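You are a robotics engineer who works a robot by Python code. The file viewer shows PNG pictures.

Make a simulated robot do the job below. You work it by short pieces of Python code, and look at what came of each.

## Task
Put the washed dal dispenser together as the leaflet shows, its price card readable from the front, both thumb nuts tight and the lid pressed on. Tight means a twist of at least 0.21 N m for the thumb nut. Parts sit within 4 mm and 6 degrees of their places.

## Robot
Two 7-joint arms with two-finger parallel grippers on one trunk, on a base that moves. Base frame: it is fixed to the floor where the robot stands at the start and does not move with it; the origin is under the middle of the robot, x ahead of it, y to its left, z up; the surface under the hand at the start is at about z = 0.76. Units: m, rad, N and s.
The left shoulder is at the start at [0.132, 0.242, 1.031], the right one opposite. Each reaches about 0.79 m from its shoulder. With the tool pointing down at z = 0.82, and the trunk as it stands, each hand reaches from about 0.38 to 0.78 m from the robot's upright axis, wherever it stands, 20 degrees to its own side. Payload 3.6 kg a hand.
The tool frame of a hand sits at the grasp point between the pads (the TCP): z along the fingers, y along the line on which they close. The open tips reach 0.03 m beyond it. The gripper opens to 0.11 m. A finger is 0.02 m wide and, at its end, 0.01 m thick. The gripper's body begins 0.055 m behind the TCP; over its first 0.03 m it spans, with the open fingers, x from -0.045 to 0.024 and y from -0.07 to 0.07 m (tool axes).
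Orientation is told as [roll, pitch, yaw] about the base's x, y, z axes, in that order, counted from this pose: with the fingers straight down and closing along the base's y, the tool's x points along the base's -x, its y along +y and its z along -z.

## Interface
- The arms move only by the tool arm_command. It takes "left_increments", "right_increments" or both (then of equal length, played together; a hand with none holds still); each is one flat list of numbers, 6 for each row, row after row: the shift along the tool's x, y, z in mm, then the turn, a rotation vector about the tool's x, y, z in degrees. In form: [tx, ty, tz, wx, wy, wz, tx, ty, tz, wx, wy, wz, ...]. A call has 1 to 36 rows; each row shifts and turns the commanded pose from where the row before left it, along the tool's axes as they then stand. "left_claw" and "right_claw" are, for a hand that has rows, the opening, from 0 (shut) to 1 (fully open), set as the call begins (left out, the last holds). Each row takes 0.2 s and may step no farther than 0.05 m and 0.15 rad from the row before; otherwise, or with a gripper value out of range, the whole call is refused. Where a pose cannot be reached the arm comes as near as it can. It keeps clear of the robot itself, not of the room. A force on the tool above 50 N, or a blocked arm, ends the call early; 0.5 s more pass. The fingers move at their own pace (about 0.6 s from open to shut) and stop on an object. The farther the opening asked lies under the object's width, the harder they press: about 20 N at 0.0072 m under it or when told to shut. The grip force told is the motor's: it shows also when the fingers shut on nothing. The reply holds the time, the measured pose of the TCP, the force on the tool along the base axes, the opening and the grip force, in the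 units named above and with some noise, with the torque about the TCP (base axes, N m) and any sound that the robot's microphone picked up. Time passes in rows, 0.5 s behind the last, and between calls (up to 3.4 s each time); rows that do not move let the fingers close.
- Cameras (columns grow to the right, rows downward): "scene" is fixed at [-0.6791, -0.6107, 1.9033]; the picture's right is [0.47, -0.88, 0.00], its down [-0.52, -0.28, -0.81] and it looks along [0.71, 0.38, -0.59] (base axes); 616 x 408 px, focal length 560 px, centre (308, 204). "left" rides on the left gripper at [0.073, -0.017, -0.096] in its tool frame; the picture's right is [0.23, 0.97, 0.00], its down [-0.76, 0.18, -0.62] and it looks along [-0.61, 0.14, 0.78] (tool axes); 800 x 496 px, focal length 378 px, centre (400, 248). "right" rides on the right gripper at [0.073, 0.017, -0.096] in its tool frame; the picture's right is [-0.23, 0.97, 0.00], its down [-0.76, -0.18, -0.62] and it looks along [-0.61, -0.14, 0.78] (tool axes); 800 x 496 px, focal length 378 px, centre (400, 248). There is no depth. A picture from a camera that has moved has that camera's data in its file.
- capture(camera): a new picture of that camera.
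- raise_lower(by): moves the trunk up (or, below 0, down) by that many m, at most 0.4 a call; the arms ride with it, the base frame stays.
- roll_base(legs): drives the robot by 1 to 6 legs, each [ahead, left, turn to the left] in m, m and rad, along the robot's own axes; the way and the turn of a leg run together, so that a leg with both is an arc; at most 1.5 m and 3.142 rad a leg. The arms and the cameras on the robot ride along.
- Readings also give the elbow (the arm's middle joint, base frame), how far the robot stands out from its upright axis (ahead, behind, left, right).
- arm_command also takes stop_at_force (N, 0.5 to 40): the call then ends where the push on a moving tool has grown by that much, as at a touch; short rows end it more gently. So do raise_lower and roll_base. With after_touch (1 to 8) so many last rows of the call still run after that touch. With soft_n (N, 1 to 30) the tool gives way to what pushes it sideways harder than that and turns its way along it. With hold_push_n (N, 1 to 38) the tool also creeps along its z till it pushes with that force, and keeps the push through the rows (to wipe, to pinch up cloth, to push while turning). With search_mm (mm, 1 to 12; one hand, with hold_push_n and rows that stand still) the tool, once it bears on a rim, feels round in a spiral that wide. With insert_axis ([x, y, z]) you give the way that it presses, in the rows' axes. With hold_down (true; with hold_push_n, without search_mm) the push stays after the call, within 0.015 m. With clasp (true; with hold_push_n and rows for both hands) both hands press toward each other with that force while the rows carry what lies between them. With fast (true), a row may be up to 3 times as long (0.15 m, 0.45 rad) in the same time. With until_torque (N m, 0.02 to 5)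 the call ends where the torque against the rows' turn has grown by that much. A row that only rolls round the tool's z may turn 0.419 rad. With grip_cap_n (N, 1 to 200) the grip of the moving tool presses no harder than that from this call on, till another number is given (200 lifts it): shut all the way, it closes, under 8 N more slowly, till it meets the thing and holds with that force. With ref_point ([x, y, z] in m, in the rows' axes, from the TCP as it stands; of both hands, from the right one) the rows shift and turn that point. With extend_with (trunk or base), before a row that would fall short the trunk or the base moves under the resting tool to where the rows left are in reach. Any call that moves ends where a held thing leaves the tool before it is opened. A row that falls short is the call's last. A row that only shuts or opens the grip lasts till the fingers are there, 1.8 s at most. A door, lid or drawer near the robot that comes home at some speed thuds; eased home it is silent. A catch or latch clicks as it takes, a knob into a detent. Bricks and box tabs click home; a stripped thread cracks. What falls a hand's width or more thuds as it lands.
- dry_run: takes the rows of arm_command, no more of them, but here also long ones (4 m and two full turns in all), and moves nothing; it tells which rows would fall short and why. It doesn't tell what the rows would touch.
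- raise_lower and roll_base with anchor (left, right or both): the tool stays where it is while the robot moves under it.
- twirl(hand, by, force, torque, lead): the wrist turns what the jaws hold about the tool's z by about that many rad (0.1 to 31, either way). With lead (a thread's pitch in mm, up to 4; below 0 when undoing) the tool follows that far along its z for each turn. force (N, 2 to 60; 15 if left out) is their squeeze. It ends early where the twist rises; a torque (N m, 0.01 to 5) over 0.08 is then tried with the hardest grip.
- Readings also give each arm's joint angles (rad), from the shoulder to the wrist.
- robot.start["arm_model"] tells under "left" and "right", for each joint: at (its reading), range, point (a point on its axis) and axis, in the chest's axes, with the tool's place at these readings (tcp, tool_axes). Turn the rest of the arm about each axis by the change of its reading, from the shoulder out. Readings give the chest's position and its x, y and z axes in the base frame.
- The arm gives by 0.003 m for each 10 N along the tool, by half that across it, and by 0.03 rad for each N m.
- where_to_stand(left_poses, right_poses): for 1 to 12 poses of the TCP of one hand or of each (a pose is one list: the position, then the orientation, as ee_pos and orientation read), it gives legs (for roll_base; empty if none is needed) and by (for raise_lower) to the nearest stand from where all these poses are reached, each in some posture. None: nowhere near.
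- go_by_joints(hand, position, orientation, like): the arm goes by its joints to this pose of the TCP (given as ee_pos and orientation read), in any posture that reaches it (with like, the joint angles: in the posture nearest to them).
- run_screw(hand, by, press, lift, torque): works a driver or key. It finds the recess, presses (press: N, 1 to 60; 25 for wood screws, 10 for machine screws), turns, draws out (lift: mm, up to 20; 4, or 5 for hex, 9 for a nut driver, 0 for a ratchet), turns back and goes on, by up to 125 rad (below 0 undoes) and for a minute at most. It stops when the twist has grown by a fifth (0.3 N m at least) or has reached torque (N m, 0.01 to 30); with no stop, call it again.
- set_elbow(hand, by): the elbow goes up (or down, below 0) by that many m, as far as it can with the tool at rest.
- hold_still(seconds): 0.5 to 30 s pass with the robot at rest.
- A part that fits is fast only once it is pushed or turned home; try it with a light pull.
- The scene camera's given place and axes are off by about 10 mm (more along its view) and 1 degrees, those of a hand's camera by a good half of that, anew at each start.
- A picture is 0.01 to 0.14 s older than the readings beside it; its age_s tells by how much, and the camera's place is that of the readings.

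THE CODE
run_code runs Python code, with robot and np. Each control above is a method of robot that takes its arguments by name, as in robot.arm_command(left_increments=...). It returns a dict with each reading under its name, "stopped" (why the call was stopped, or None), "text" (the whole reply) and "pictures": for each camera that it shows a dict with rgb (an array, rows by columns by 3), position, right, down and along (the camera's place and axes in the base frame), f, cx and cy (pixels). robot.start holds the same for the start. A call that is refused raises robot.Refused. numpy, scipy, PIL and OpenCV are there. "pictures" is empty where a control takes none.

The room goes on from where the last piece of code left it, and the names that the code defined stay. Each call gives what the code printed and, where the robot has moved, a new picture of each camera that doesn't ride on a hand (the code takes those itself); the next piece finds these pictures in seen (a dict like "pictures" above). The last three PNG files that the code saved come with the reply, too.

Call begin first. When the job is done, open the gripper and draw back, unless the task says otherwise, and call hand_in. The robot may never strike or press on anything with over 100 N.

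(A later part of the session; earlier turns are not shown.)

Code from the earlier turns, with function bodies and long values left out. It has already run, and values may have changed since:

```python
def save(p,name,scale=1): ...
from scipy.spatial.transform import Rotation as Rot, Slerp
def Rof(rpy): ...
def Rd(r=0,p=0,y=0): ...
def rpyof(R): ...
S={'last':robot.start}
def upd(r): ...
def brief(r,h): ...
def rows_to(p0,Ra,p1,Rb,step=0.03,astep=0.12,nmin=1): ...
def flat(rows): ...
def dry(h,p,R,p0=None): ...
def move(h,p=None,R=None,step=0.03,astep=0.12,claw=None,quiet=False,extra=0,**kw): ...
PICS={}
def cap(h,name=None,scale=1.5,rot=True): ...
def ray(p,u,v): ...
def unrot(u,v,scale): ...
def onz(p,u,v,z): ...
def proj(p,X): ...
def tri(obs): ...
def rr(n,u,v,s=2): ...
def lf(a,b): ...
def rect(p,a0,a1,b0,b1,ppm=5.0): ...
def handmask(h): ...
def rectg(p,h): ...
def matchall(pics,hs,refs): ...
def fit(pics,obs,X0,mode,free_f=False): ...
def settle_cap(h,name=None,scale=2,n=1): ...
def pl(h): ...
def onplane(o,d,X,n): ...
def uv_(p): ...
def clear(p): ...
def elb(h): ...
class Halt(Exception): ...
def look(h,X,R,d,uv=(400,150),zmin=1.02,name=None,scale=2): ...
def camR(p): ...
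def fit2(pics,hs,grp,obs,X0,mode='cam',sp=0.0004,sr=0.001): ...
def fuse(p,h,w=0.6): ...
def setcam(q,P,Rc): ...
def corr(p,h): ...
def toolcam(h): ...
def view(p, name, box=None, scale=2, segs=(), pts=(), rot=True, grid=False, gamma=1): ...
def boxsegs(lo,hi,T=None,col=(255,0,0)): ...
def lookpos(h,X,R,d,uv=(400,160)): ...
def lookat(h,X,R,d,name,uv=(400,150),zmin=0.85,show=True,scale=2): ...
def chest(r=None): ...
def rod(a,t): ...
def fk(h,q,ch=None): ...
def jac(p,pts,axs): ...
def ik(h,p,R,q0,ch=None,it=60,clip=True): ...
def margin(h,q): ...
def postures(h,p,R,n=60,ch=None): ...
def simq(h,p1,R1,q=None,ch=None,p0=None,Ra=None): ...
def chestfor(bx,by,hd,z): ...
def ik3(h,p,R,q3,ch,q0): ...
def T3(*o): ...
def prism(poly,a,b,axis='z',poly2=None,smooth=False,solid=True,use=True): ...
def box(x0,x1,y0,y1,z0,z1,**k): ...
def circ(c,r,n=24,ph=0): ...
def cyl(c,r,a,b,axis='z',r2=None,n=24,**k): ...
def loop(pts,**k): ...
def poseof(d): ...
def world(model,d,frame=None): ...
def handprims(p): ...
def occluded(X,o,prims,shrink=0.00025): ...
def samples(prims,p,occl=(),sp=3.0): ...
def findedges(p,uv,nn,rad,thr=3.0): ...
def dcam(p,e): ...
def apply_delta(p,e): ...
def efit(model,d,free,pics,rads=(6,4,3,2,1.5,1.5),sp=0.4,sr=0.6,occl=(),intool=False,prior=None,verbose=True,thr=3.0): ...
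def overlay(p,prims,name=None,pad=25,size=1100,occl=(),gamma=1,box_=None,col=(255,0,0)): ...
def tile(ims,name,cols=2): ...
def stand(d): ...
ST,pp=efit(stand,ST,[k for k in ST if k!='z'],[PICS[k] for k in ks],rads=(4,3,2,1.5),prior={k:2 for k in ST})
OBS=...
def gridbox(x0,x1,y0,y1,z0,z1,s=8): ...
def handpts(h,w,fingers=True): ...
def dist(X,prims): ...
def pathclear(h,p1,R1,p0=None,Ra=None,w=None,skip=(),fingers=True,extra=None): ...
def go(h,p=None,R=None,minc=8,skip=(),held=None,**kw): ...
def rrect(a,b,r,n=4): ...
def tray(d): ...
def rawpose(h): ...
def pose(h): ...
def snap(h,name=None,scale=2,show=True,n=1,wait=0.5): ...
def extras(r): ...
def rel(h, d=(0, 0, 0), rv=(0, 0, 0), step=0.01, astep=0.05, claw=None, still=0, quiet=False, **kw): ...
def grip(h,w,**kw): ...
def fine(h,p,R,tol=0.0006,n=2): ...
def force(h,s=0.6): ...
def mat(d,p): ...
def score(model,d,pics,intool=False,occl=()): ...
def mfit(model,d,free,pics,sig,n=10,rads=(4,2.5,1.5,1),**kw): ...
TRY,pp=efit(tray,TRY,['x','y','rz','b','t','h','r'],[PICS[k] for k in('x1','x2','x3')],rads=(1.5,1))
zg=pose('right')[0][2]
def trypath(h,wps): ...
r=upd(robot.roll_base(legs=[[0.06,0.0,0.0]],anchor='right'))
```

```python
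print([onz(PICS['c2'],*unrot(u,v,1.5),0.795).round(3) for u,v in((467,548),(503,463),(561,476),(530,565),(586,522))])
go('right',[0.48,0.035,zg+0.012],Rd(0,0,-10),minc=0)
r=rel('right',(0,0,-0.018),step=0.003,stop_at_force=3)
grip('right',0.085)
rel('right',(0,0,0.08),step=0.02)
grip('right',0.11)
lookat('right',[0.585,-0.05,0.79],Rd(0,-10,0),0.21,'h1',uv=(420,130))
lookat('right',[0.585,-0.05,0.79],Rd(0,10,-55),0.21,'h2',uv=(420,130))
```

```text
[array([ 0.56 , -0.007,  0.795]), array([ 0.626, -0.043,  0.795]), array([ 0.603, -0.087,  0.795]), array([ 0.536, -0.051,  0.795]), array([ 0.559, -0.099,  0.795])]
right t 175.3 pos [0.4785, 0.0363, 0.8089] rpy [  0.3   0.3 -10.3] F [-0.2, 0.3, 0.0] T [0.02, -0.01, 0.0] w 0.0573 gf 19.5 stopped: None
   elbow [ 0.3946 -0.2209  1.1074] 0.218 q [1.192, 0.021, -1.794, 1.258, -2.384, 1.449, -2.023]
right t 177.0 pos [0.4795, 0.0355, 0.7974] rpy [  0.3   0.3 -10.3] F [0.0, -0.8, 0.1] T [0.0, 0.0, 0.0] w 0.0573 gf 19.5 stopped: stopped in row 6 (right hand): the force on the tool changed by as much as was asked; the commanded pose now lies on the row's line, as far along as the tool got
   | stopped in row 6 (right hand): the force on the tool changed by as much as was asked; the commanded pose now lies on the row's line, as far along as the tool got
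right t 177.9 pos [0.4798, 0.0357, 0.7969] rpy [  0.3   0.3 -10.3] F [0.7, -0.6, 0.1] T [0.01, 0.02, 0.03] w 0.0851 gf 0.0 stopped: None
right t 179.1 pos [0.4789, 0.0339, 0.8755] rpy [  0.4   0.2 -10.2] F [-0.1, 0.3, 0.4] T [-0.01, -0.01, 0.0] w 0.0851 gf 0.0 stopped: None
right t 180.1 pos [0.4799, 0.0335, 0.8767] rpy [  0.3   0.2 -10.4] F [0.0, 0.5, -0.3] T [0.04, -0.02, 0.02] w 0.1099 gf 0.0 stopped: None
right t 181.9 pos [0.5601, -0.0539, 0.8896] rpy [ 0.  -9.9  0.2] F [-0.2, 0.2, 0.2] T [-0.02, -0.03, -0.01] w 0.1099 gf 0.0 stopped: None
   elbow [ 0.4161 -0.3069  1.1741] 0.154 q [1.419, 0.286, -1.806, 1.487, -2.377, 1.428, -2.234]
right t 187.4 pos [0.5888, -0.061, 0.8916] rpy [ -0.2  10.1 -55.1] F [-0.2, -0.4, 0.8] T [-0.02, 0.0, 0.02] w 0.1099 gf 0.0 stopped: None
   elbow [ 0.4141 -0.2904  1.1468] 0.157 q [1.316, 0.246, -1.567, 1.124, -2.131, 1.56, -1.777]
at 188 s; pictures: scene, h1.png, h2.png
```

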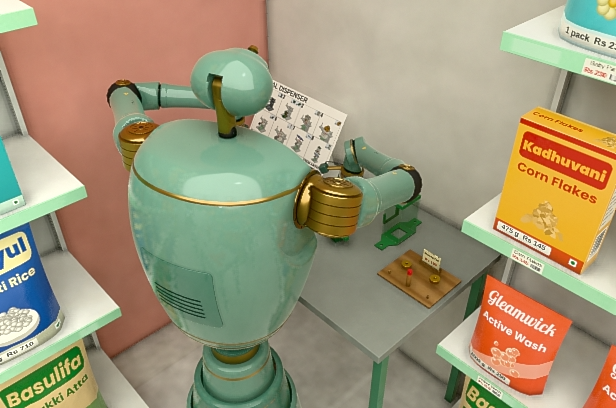

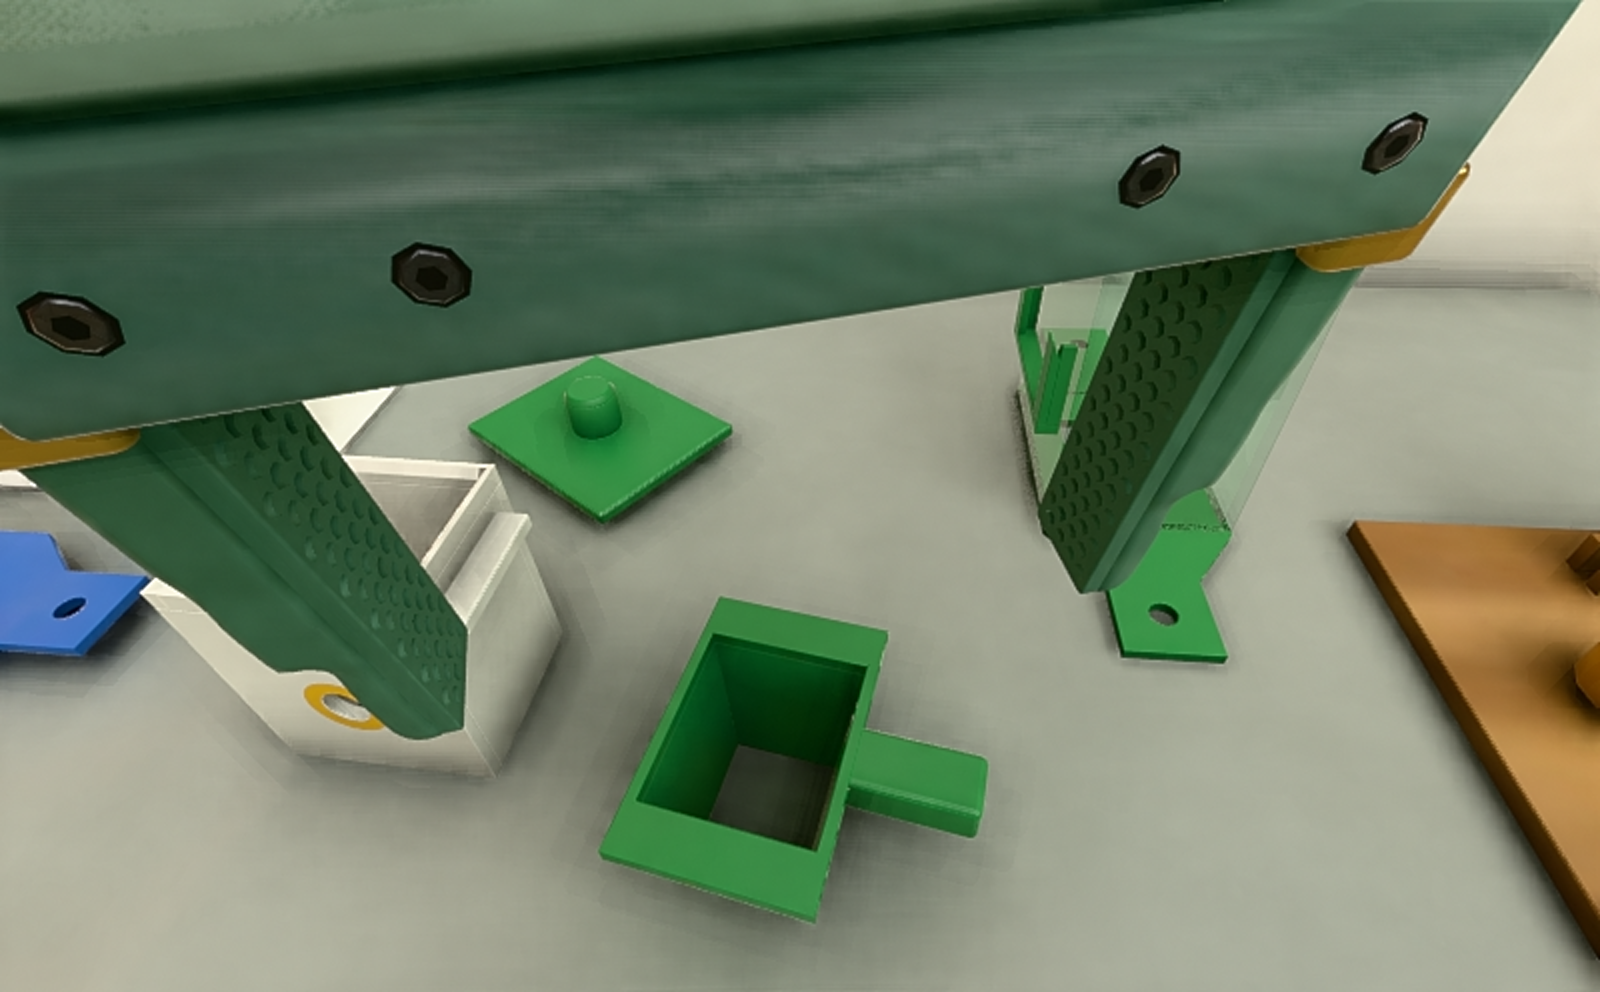

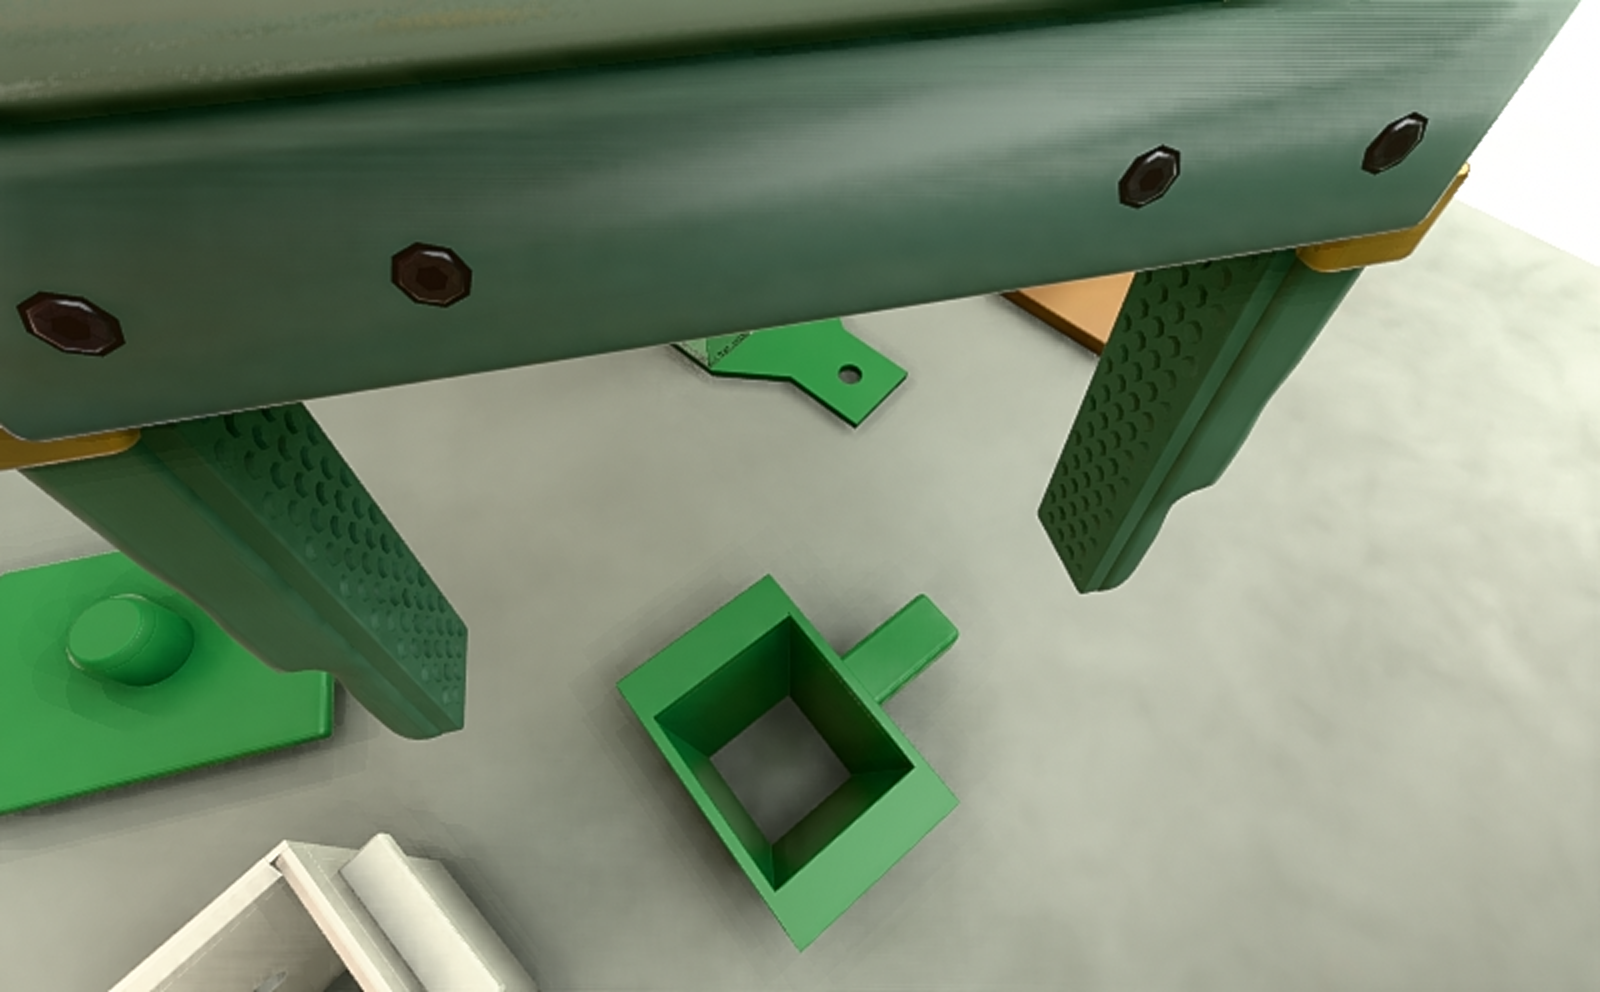

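```python
A=[T3(('h1',720,598),('h2',616,686)),T3(('h1',887,631),('h2',768,574)),T3(('h1',816,914),('h2',959,802)),T3(('h1',599,854),('h2',800,951))]
print(A);A=[a[0] for a in A]
c=np.mean(A,0);dx=A[0]+A[3]-A[1]-A[2];yw=np.arctan2(dx[1],dx[0]);Rz=Rot.from_euler('z',yw).as_matrix()
for n,o in dict(inn=(('h1',716,635),('h2',654,718)),bot=(('h1',737,744),('h2',710,760)),h1=(('h1',987,758),('h2',922,594)),h2=(('h1',980,815),('h2',959,633))).items(): print(n,(Rz.T@(T3(*o)[0]-c)*1000).round(1))
def rect2(a,b): return [(-a,-b),(a,-b),(a,b),(-a,b)]
def rloop(a,b,z): return loop([(x,y,z) for x,y in rect2(a,b)])
def spout(d):
    g=type('g',(),d)
    return [box(-g.a,g.a,-g.b,g.b,g.h-g.t,g.h),prism(rect2(g.a0,g.b0),0,g.h-g.t,poly2=rect2(g.a,g.b1)),box(g.hx,-g.a+4,-g.hy,g.hy,g.hz0,g.hz1),rloop(g.ia,g.ib,g.h)]
SP=dict(x=c[0]*1000,y=c[1]*1000,z=760,rz=np.degrees(yw),a=np.linalg.norm(dx)*250,b=np.linalg.norm(A[0]-A[3])*500,h=c[2]*1000-760,t=3,a0=17,b0=17,b1=28,hx=-54,hy=8,hz0=16,hz1=29,ia=22,ib=26);print(SP)
tile([overlay(PICS[k],world(spout,SP),size=530) for k in('h1','h2','e2')],'m',3)
```

```text
[(array([ 0.6225, -0.045 ,  0.8016]), array([0.5, 0.5])), (array([ 0.5987, -0.0882,  0.8017]), array([0.4, 0.4])), (array([ 0.5331, -0.0516,  0.8022]), array([0.7, 0.7])), (array([ 0.5571, -0.0082,  0.8009]), array([0.2, 0.2]))]
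inn [ 21.3 -25.2  -0.8]
bot [ 14.9 -14.3 -38. ]
h1 [-55.   -6.9  -0.8]
h2 [-54.9   7.5  -0.4]
{'x': np.float64(577.8501916467234), 'y': np.float64(-48.25629345718577), 'z': 760, 'rz': np.float64(61.13913183402937), 'a': np.float64(24.73870797711875), 'b': np.float64(37.52515833189853), 'h': np.float64(41.57960064023632), 't': 3, 'a0': 17, 'b0': 17, 'b1': 28, 'hx': -54, 'hy': 8, 'hz0': 16, 'hz1': 29, 'ia': 22, 'ib': 26}
at 188 s; pictures: m.png
```

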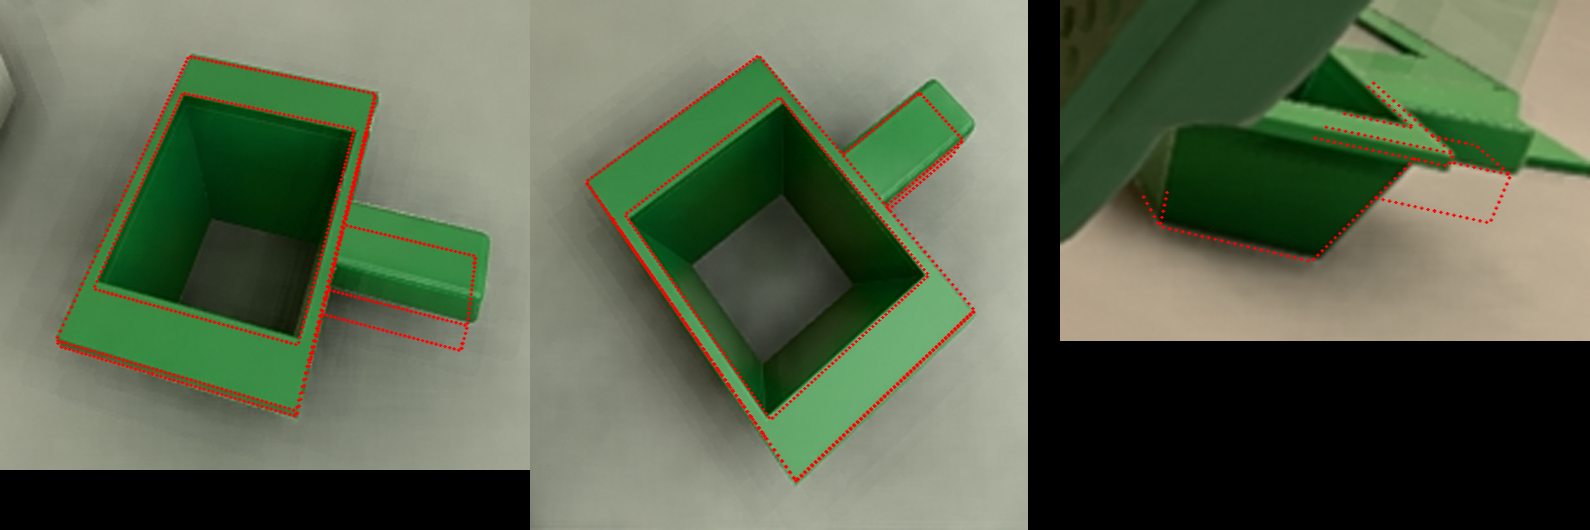

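```python
SP.update(hz1=40.5,hz0=27,hx=-55,ia=21.5,ib=25.2)
SP,pp=efit(spout,SP,[k for k in SP],[PICS[k] for k in('h1','h2','e2','c2')],rads=(3,2,1.5,1),prior={k:2 for k in SP})
tile([overlay(p,world(spout,SP),size=530) for p in pp[:3]],'m',3)
OBS['tray']=world(tray,dict(TRY,x=460,y=39,rz=-10.3))
yw=SP['rz']
for y0,y1 in((yw-180,-10-180),):
    pg=mat(SP,(0,0,55))
    trypath('right',[(pg+[0,0,0.05],Rd(0,0,y0)),(pg,Rd(0,0,y0)),([0.52,-0.07,0.86],Rd(0,0,y0-35)),([0.52,-0.07,0.82],Rd(0,0,y1))])
    trypath('right',[(pg+[0,0,0.05],Rd(0,0,yw-90)),(pg,Rd(0,0,yw-90)),([0.52,-0.07,0.82],Rd(0,0,-100))])
for y in(-0.07,-0.03):
  for yy in(-10,-30): print(dry('left',[0.46,y,0.82],Rd(0,-35,yy)))
```

```text
n 1265 med 0.17 x=577.89(0.29) y=-48.20(0.25) z=761.24(0.54) rz=60.76(0.06) a=24.90(0.07) b=37.93(0.10) h=40.18(0.39) t=3.53(0.18) a0=17.99(0.27) b0=17.09(0.79) b1=27.78(0.72) hx=-55.42(0.17) hy=7.39(0.06) hz0=27.82(0.44) hz1=39.12(0.41) ia=22.01(0.06) ib=24.99(0.07)
[ 0.578 -0.048  0.866] ok True min clear 0.153 margin 0.40 elbow [ 0.404 -0.27   1.121] [ 1.23  0.18 -1.51  1.16 -2.46  1.65 -0.55]
[ 0.578 -0.048  0.816] ok True min clear 0.177 margin 0.39 elbow [ 0.393 -0.252  1.097] [ 1.14  0.12 -1.51  1.   -2.47  1.54 -0.58]
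[ 0.52 -0.07  0.86] ok True min clear 0.120 margin 0.22 elbow [ 0.38  -0.32   1.094] [ 1.1   0.34 -1.44  1.5  -2.64  1.77  0.15]
[ 0.52 -0.07  0.82] ok True min clear 0.122 margin 0.07 elbow [ 0.358 -0.305  1.057] [ 0.95  0.29 -1.32  1.39 -2.79  1.77  0.67]
[ 0.578 -0.048  0.866] ok True min clear 0.160 margin 0.58 elbow [ 0.416 -0.269  1.149] [ 1.34  0.17 -1.72  1.16 -2.23  1.5  -2.03]
[ 0.578 -0.048  0.816] ok True min clear 0.182 margin 0.52 elbow [ 0.405 -0.25   1.12 ] [ 1.24  0.11 -1.72  1.   -2.24  1.41 -2.06]
[ 0.52 -0.07  0.82] ok True min clear 0.129 margin 0.33 elbow [ 0.382 -0.311  1.093] [ 1.11  0.31 -1.57  1.39 -2.54  1.58 -0.72]
every row is in reach
every row is in reach
every row is in reach
every row is in reach
at 188 s; pictures: scene, m.png
```

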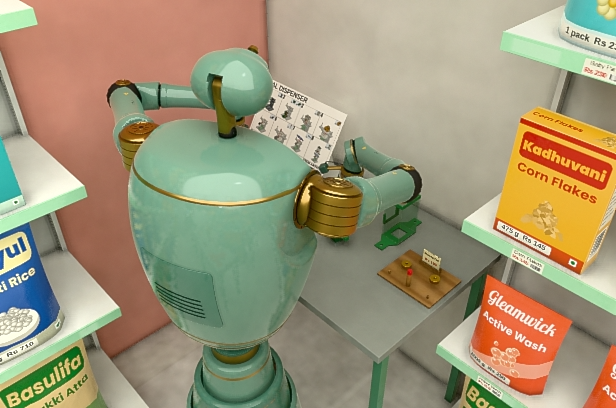

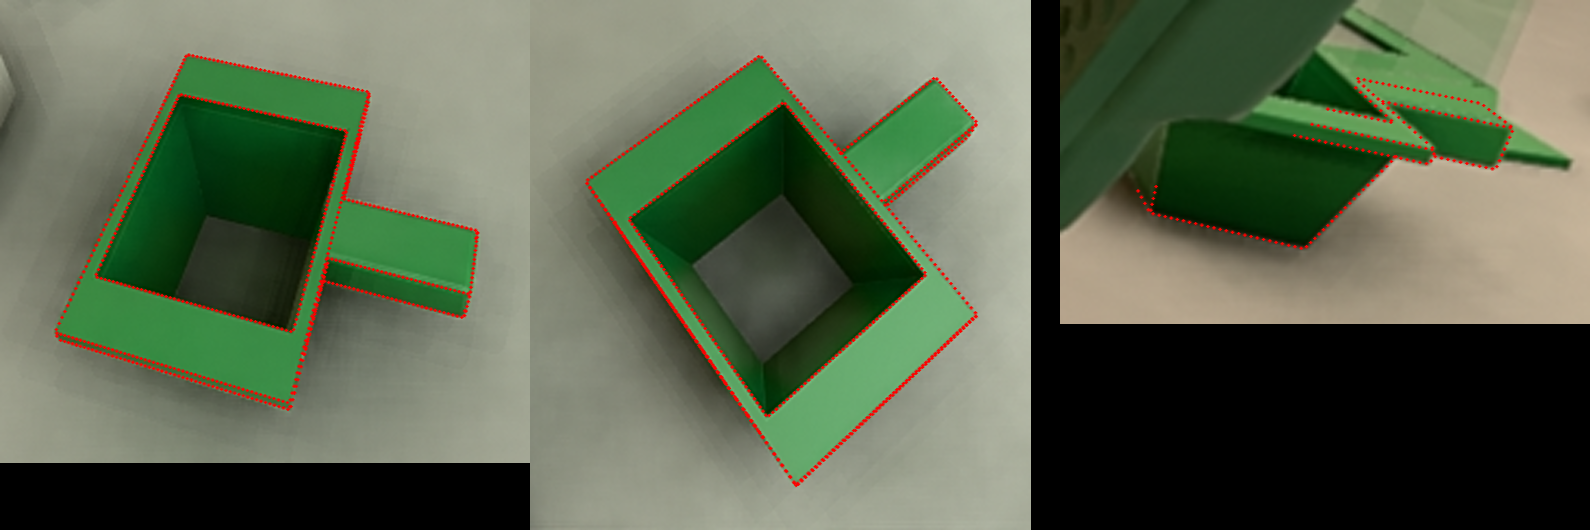

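```python
OBS['spout']=world(spout,SP)
Rg=Rd(0,0,SP['rz']-180);pg=mat(SP,(-42,0,54))
go('right',pg+[0,0,0.07],Rg,claw=0.045/0.11)
go('right',pg+[0,0,0.03],Rg);fine('right',pg+[0,0,0.03],Rg,n=1)
q=snap('right');SP2,pp=efit(spout,SP,['x','y','rz'],[q],rads=(3,2,1));s=score(spout,SP2,pp);print(s)
overlay(q,world(spout,SP),'m',size=700)
assert s>0.4 and abs(SP2['x']-SP['x'])<2 and abs(SP2['y']-SP['y'])<2
r=rel('right',(0,0,-0.03),stop_at_force=4);assert not r['stopped']
r=grip('right',0.005);snap('right');zg=pose('right')[0][2]
```

```text
right t 195.2 pos [0.5587, -0.0837, 0.8855] rpy [   0.     0.4 -119.3] F [0.5, 0.5, -0.6] T [0.05, -0.03, -0.02] w 0.0454 gf 0.1 stopped: None
   elbow [ 0.3963 -0.3221  1.1299] 0.121 q [1.222, 0.34, -1.489, 1.396, -2.494, 1.714, -0.518]
right t 196.5 pos [0.5558, -0.0852, 0.8433] rpy [   0.3   -0.2 -119.3] F [0.1, -0.4, -0.8] T [0.03, 0.0, 0.01] w 0.0454 gf 0.0 stopped: None
   elbow [ 0.3883 -0.3115  1.1032] 0.127 q [1.143, 0.311, -1.485, 1.311, -2.534, 1.644, -0.527]
fine [1.7 1.1 1.8] [0.22 0.28 0.08]
n 357 med 0.17 x=577.56(0.41) y=-47.13(0.41) rz=60.62(0.07)
0.787154249613153
right t 199.6 pos [0.5585, -0.0813, 0.8165] rpy [  -0.4   -0.3 -119.3] F [0.8, -0.3, -0.1] T [-0.02, 0.0, -0.02] w 0.0454 gf 0.2 stopped: None
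right t 200.6 pos [0.5588, -0.0839, 0.8176] rpy [  -0.4   -0.2 -119.3] F [-0.2, 0.7, 0.8] T [0.03, -0.01, -0.02] w 0.0153 gf 20.2 stopped: None
at 201 s; pictures: scene, m.png
```

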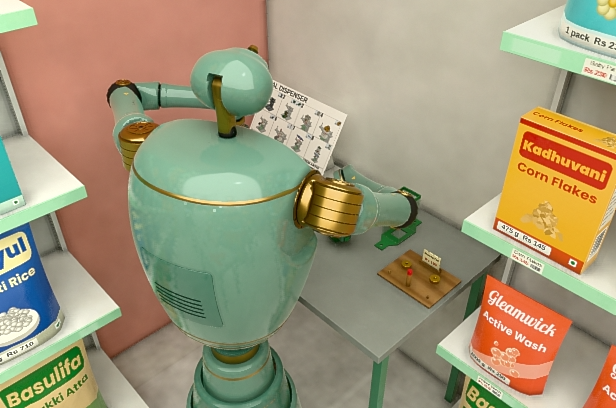

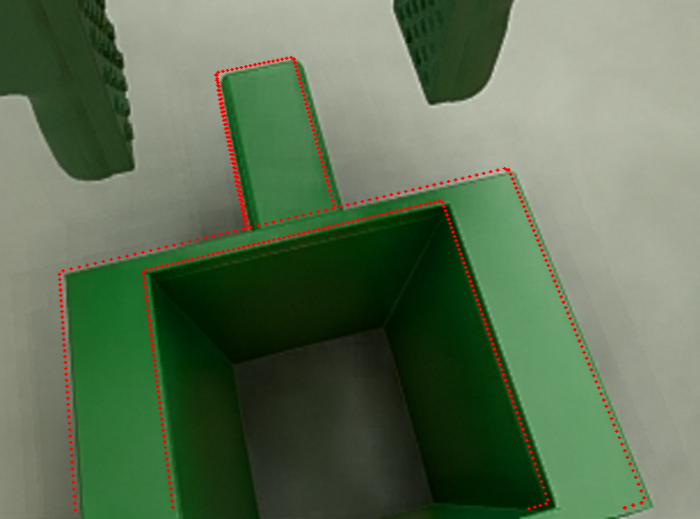

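```python
del OBS['spout']
rel('right',(0,0,0.03))
trypath('right',[([0.53,-0.07,zg+0.03],Rd(0,0,-155)),([0.49,-0.06,zg+0.03],Rd(0,0,-195)),([0.49,-0.06,zg],Rd(0,0,-195))])
go('right',[0.53,-0.07,zg+0.03],Rd(0,0,-155))
go('right',[0.49,-0.06,zg+0.03],Rd(0,0,-195))
q=snap('right','x1',scale=1)
go('right',[0.49,-0.06,zg+0.008],Rd(0,0,-195))
r=rel('right',(0,0,-0.014),step=0.002,stop_at_force=2.5)
grip('right',0.04)
rel('right',(0,0,0.06),step=0.015)
q=snap('right','x2',scale=1)
```

```text
right t 202.4 pos [0.5573, -0.0839, 0.8466] rpy [  -0.4   -0.3 -119.3] F [-0.2, 0.1, -0.1] T [-0.01, 0.0, 0.01] w 0.0153 gf 19.4 stopped: None
[ 0.53  -0.07   0.847] ok True min clear 0.130 margin 0.19 elbow [ 0.375 -0.31   1.084] [ 1.06  0.31 -1.4   1.42 -2.68  1.76  0.11]
[ 0.49  -0.06   0.847] ok True min clear 0.129 margin 0.00 elbow [ 0.354 -0.315  1.057] [ 0.94  0.32 -1.31  1.57 -2.86  1.9   0.81]
[ 0.49  -0.06   0.817] ok True min clear 0.135 margin 0.00 elbow [ 0.346 -0.308  1.046] [ 0.9   0.3  -1.32  1.5  -2.86  1.82  0.81]
right t 206.9 pos [0.5316, -0.0702, 0.8474] rpy [  -0.2    0.4 -154.7] F [0.5, -0.1, -0.7] T [0.01, -0.03, 0.0] w 0.0153 gf 20.0 stopped: None
   elbow [ 0.388  -0.3126  1.1089] 0.127 q [1.15, 0.321, -1.534, 1.417, -2.531, 1.637, 0.199]
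right t 211.6 pos [0.4881, -0.0612, 0.847] rpy [  0.3  -0.1 165.1] F [0.1, 0.4, -0.4] T [-0.01, -0.01, 0.01] w 0.0153 gf 19.5 stopped: None
   elbow [ 0.3855 -0.3201  1.1045] 0.119 q [1.148, 0.347, -1.595, 1.583, -2.567, 1.667, 1.044]
right t 212.8 pos [0.4894, -0.0598, 0.8228] rpy [  0.    0.2 164.9] F [0.8, 0.3, 0.0] T [0.01, -0.02, 0.02] w 0.0152 gf 19.7 stopped: None
   elbow [ 0.3805 -0.3136  1.0943] 0.126 q [1.103, 0.332, -1.599, 1.524, -2.585, 1.609, 1.04]
right t 214.7 pos [0.4913, -0.0601, 0.8176] rpy [  0.    0.2 164.9] F [0.5, 0.0, -0.8] T [-0.03, -0.01, 0.01] w 0.0152 gf 19.4 stopped: stopped in row 7 (right hand): the force on the tool changed by as much as was asked; the commanded pose now lies on the row's line, as far along as the tool got
   | stopped in row 7 (right hand): the force on the tool changed by as much as was asked; the commanded pose now lies on the row's line, as far along as the tool got
right t 215.7 pos [0.4897, -0.0602, 0.8173] rpy [  0.    0.2 164.9] F [-0.1, 0.2, -0.2] T [-0.04, -0.01, 0.0] w 0.04 gf 0.1 stopped: None
right t 217.0 pos [0.4914, -0.0593, 0.8761] rpy [  0.    0.2 164.9] F [-0.1, 0.2, 0.0] T [-0.01, -0.03, -0.03] w 0.04 gf 0.0 stopped: None
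at 217 s; pictures: scene, x1.png, x2.png
```

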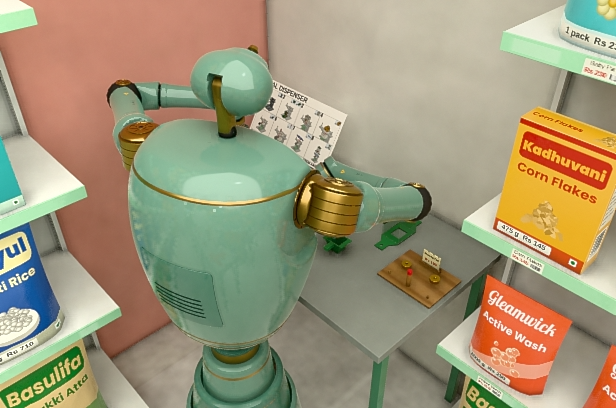

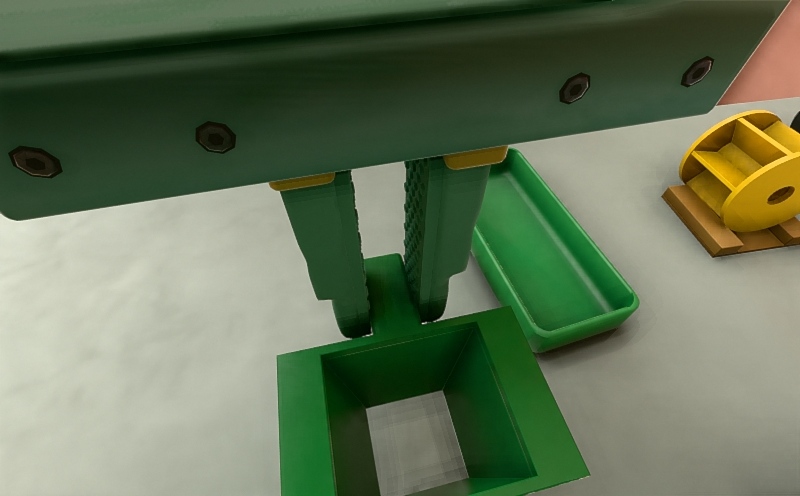

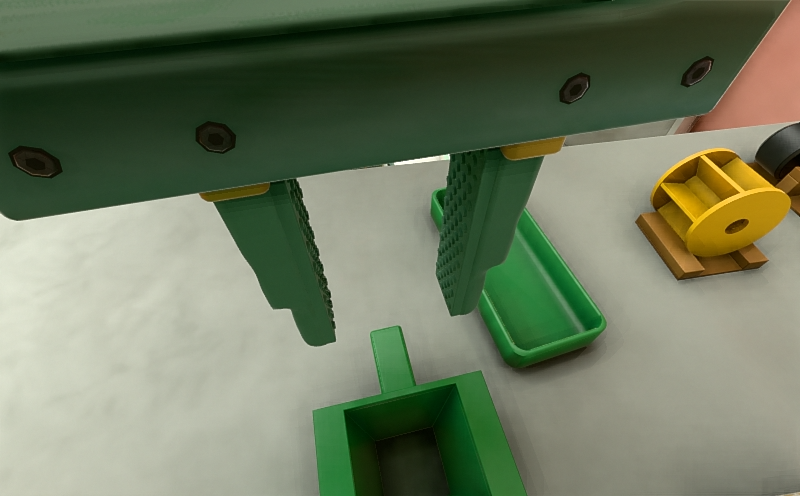

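```python
SP.update(x=490+42*np.cos(np.radians(15)),y=-60-42*np.sin(np.radians(15)),rz=-15)
SP,pp=mfit(spout,SP,['x','y','rz'],[PICS['x2']],dict(x=1,y=1,rz=1),n=4);OBS['spout']=world(spout,SP)
go('right',[0.54,-0.07,1.0],Rd(0,0,-120),quiet=True)
go('right',[0.60,-0.10,1.02],Rd(0,-5,-60),claw=1)
snap('right','i1',n=3,scale=1.6)
go('right',[0.58,-0.16,1.03],Rd(0,-10,-15))
snap('right','i2',n=3,scale=1.6)
```

```text
score 0.74 x=531.27 y=-70.00 rz=-15.06
right t 229.6 pos [0.5981, -0.1, 1.0183] rpy [  0.   -4.9 -60.4] F [-0.2, -0.3, 0.2] T [0.0, 0.03, 0.01] w 0.1099 gf 0.0 stopped: None
   elbow [ 0.4271 -0.3128  1.2758] 0.193 q [1.763, 0.318, -1.874, 1.398, -1.991, 1.63, -1.513]
right t 233.5 pos [0.5797, -0.159, 1.0322] rpy [  0.1  -9.9 -15. ] F [-0.2, 0.6, 0.2] T [0.01, 0.0, 0.0] w 0.1099 gf 0.1 stopped: None
   elbow [ 0.3951 -0.3862  1.2963] 0.119 q [1.862, 0.555, -1.951, 1.71, -2.042, 1.478, -2.152]
at 234 s; pictures: scene, i1.png, i2.png
```

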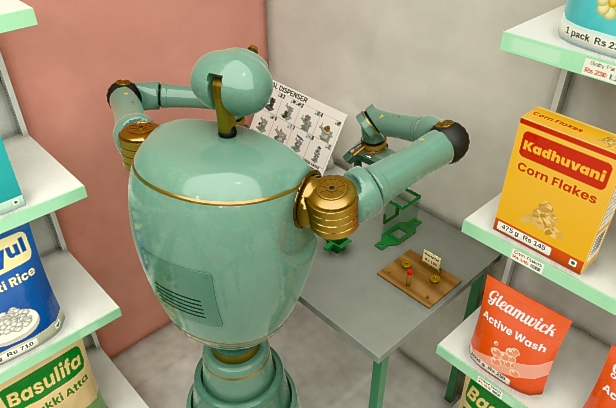

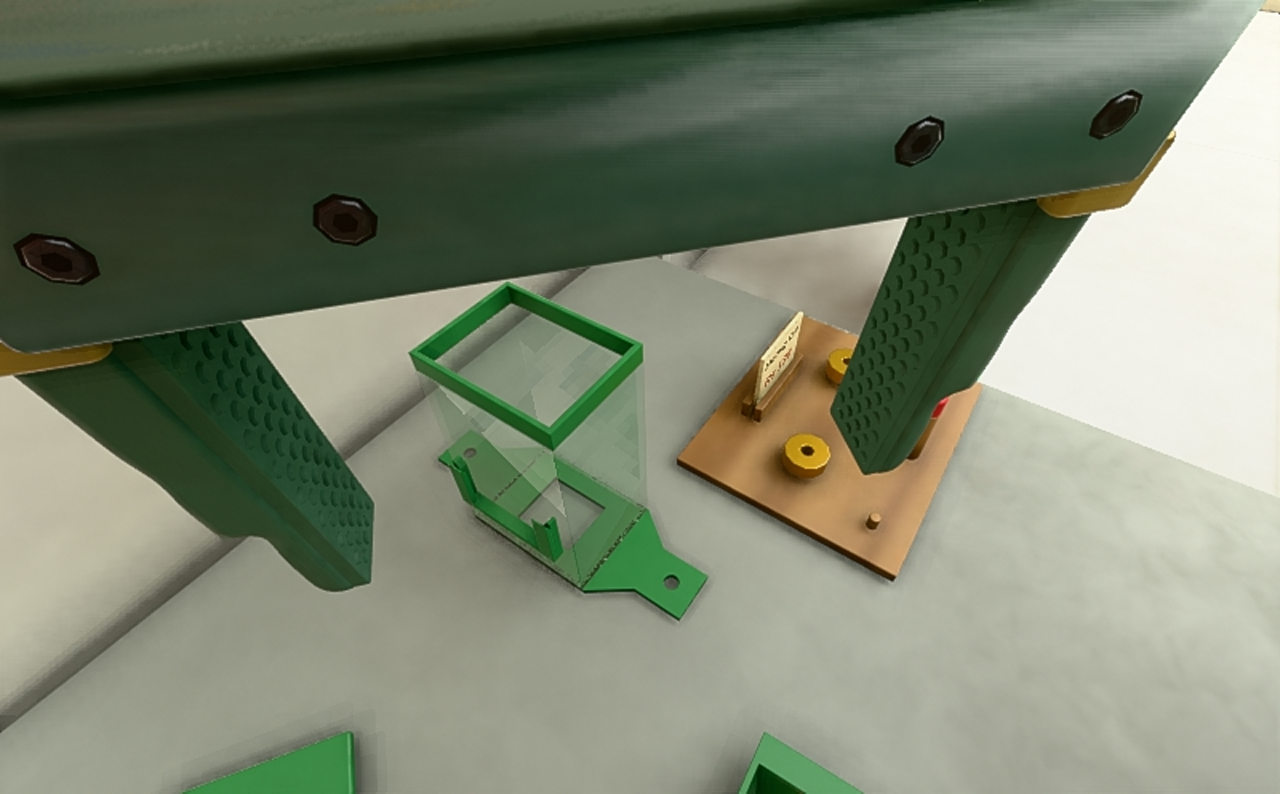

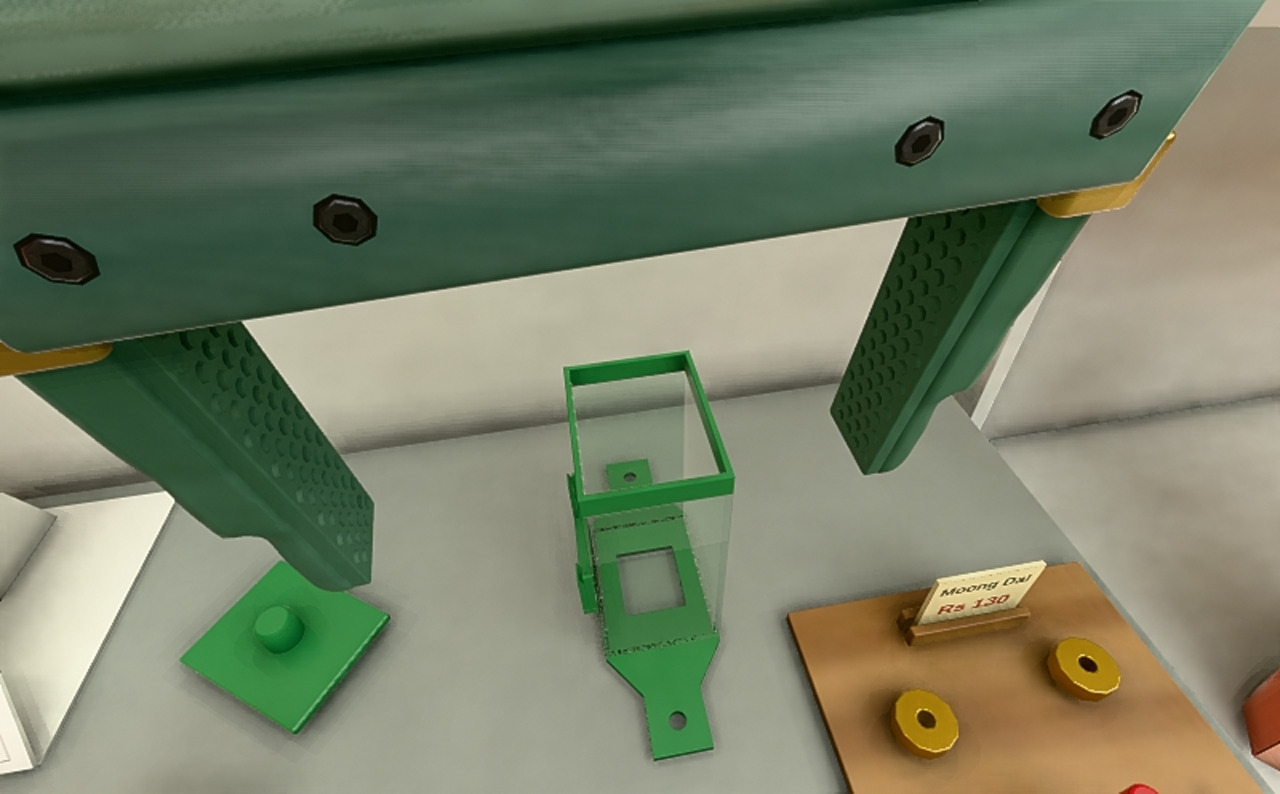

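```python
go('left',[0.44,0.07,0.93],Rd(0,-5,-12))
q=snap('left','j1',n=3,show=False)
TRY.update(x=460,y=39,z=761,rz=-10.3,a=65.5,b=29.3,h=20,r=7.5)
TRY,pp=mfit(tray,TRY,['x','y','rz'],[PICS['j1'],PICS['x2']],dict(x=1.5,y=1.5,rz=1.5),n=6)
TRY,pp=efit(tray,TRY,['x','y','rz','a','h'],[PICS['j1'],PICS['x2']],rads=(1.5,1))
overlay(q,world(tray,TRY),'m',size=1200,box_=(0,100,800,496))
YS=ST['rz']
def sp_(x,y,z): return mat(ST,(x,y,z))
Rg=Rd(0,-30,TRY['rz']);Ri=Rd(0,-30,YS)
pg=mat(TRY,(-65,0,41))
trypath('left',[(pg+[0,0,0.05],Rg),(pg,Rg),(pg+[0,0,0.08],Rg),(sp_(-185,-100,125),Ri),(sp_(-180,0,110),Ri),(sp_(-180,0,62),Ri),(sp_(-75,0,52),Ri)])
```

```text
left t 236.7 pos [0.4418, 0.0678, 0.9296] rpy [ -0.1  -4.9 -11.7] F [-0.5, 0.8, -0.6] T [-0.04, -0.01, 0.0] w 0.1102 gf 0.1 stopped: None
   elbow [0.4063 0.353  1.1808] 0.324 q [1.433, 0.459, -1.777, 2.002, 1.655, -1.637, 1.899]
score 0.47 x=457.90 y=39.74 rz=-10.42
n 437 med 0.3 x=458.61(0.44) y=38.86(0.34) rz=-10.48(0.08) a=63.69(0.30) h=22.31(0.29)
[0.395 0.051 0.852] ok True min clear 0.290 margin 0.38 elbow [0.376 0.336 1.097] [ 1.15  0.39 -1.99  2.12  0.86 -1.77  2.37]
[0.395 0.051 0.802] ok True min clear 0.284 margin 0.46 elbow [0.366 0.327 1.077] [ 1.08  0.36 -2.05  1.97  0.71 -1.63  2.34]
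[0.395 0.051 0.882] ok True min clear 0.286 margin 0.31 elbow [0.382 0.339 1.109] [ 1.19  0.41 -1.95  2.2   0.96 -1.85  2.39]
[0.41  0.388 0.885] ok True min clear 0.133 margin 0.13 elbow [0.144 0.553 1.232] [ 1.56  1.57 -2.28  2.18  0.67 -0.63  1.11]
[0.44  0.483 0.87 ] ok True min clear 0.135 margin 0.30 elbow [0.142 0.553 1.233] [ 1.57  1.57 -2.24  1.83  1.24 -0.37  0.36]
[0.44  0.483 0.822] ok True min clear 0.127 margin 0.28 elbow [0.18  0.547 1.219] [ 1.4   1.44 -2.25  1.71  0.87 -0.18  0.68]
[0.542 0.458 0.812] ok True min clear 0.131 margin 0.10 elbow [0.285 0.505 1.214] [ 1.56  1.07 -2.46  1.43  1.22 -0.09  0.59]
at 237 s; pictures: scene, m.png
```

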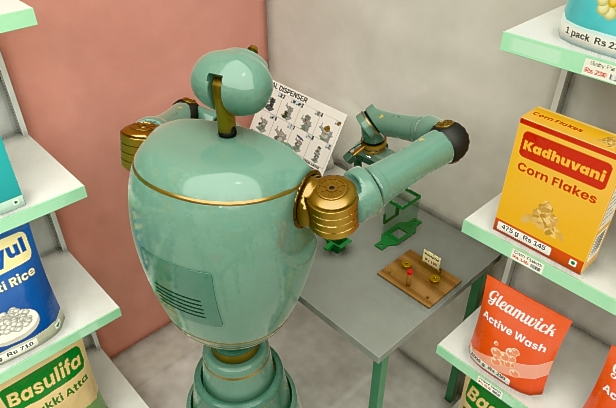

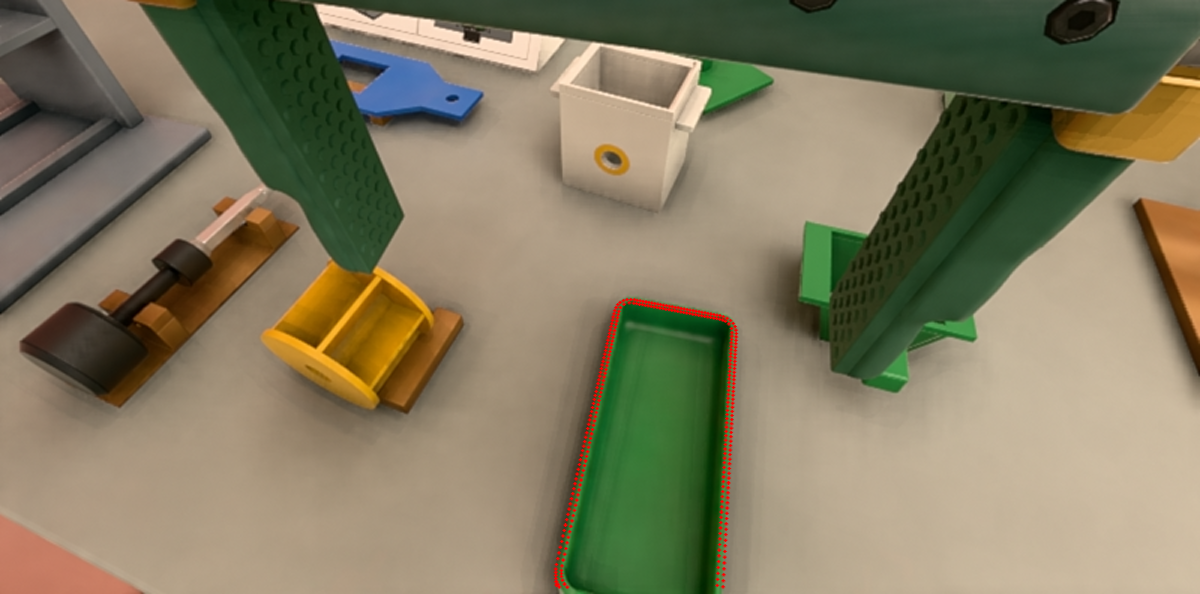

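```python
TRY.update(a=65,h=20.5,z=761);TRY,pp=efit(tray,TRY,['x','y','rz'],[PICS['j1'],PICS['x2']],rads=(1.5,1))
OBS['tray']=world(tray,TRY)
OBS['rotor']=world(lambda d:[box(-35,35,-35,35,0,66)],dict(x=497,y=178,z=760,rz=-25))
OBS['shaft']=world(lambda d:[box(-75,75,-22,22,0,48)],dict(x=535,y=275,z=760,rz=-20))
Rg=Rd(0,-30,TRY['rz']);pg=mat(TRY,(-58,0,40.5))
go('left',pg+[0,0,0.07],Rg,claw=0.085/0.11)
go('left',pg+[0,0,0.03],Rg);fine('left',pg+[0,0,0.03],Rg)
q=snap('left');T2,pp=mfit(tray,TRY,['x','y','rz'],[q],dict(x=1,y=1,rz=0.7),n=5)
overlay(q,world(tray,TRY),'m',size=900,box_=(150,100,650,496))
```

```text
n 408 med 0.31 x=457.62(0.33) y=38.93(0.32) rz=-10.47(0.08)
left t 238.5 pos [0.3994, 0.0505, 0.8724] rpy [  0.1 -30.2 -10.4] F [0.0, -0.3, 0.6] T [0.01, 0.0, 0.01] w 0.0852 gf 0.1 stopped: None
   elbow [0.3841 0.336  1.1074] 0.298 q [1.19, 0.396, -1.97, 2.168, 0.92, -1.813, 2.386]
left t 239.3 pos [0.4001, 0.0511, 0.8307] rpy [  0.2 -30.2 -10.4] F [0.0, -0.4, 0.1] T [-0.05, -0.02, -0.01] w 0.0852 gf 0.0 stopped: None
   elbow [0.3718 0.3319 1.0879] 0.288 q [1.119, 0.386, -2.009, 2.049, 0.789, -1.702, 2.337]
fine [-0.6  0.1 -0.1] [ 0.13 -0.3  -0.01]
score 0.35 x=461.23 y=38.47 rz=-10.41
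at 242 s; pictures: scene, m.png
```

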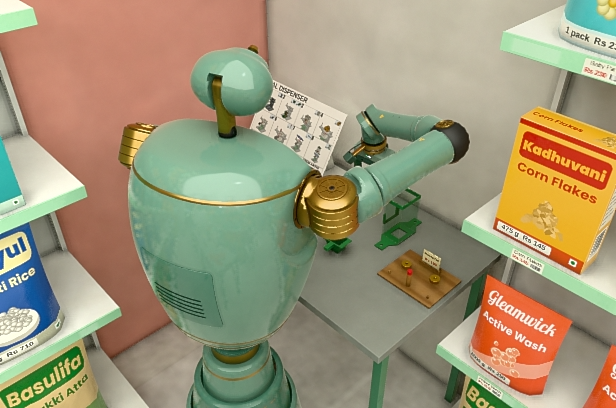

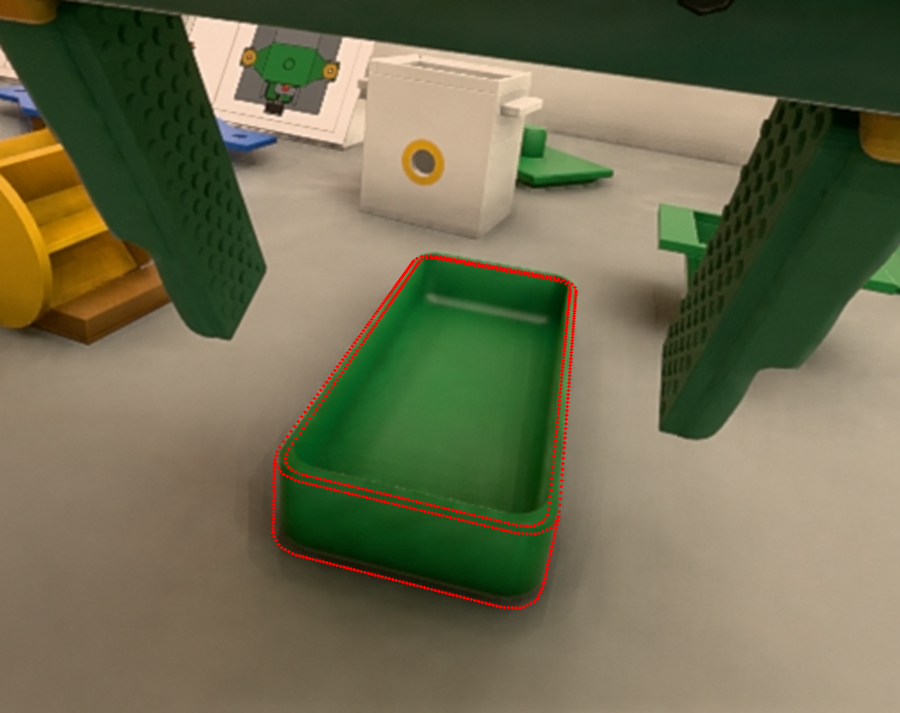

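```python
PICS['j2']=q
TRY,pp=mfit(tray,dict(T2,a=64.5),['x','y','rz','a','h','b'],[PICS['j1'],PICS['x2'],q],dict(x=1,a=1,h=1),n=8,rads=(2.5,1.5,1))
overlay(pp[2],world(tray,TRY),'m',size=700)
Rg=Rd(0,-30,TRY['rz']);pg=mat(TRY,(-TRY['a']+7,0,40.5))
fine('left',pg+[0,0,0.03],Rg,n=1)
r=rel('left',(0,0,-0.03),stop_at_force=4);assert not r['stopped']
r=grip('left',0.048);q=snap('left');print(pose('left')[0]-pg)
def intool(d,tool):
    t,R=poseof(d);t2=tool[1].T@(t-tool[0])*1000;e=Rot.from_matrix(tool[1].T@R).as_euler('xyz',degrees=True)
    return dict(d,x=t2[0],y=t2[1],z=t2[2],rx=e[0],ry=e[1],rz=e[2])
def inworld(d,tool):
    t,R=poseof(d);t2=(tool[0]+tool[1]@t)*1000;e=Rot.from_matrix(tool[1]@R).as_euler('xyz',degrees=True)
    return dict(d,x=t2[0],y=t2[1],z=t2[2],rx=e[0],ry=e[1],rz=e[2])
def instand(d):
    return intool(d,poseof(ST))
def show(d,n=''): print(n,' '.join('%s=%.2f'%(k,d.get(k,0)) for k in('x','y','z','rx','ry','rz')))
TH=intool(TRY,q['tool']);show(TH)
rel('left',(0,0,0.05));del OBS['tray']
q=snap('left',n=3);overlay(q,world(tray,TH,q['tool']),'m2',size=700)
```

```text
score 0.50 x=459.73 y=38.63 rz=-10.35 a=64.94 h=20.83 b=28.63
fine [ 2.8  0.2 -0.1] [-0.12  0.07  0.1 ]
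left t 244.4 pos [0.4028, 0.0486, 0.8005] rpy [  0.2 -30.  -10.6] F [-0.6, 0.8, -0.2] T [-0.01, 0.01, -0.01] w 0.0852 gf 0.2 stopped: None
left t 245.4 pos [0.4021, 0.0501, 0.8014] rpy [  0.1 -30.  -10.6] F [0.1, 0.2, 1.1] T [-0.01, 0.02, 0.01] w 0.057 gf 18.4 stopped: None
[-0.0001  0.0011 -0.0006]
 x=-30.52 y=-1.04 z=63.64 rx=179.95 ry=-29.98 rz=179.87
left t 247.5 pos [0.4037, 0.0495, 0.8518] rpy [  0.1 -30.  -10.6] F [-0.2, -0.1, 0.0] T [0.01, 0.01, 0.02] w 0.057 gf 17.8 stopped: None
at 248 s; pictures: scene, m.png, m2.png
```

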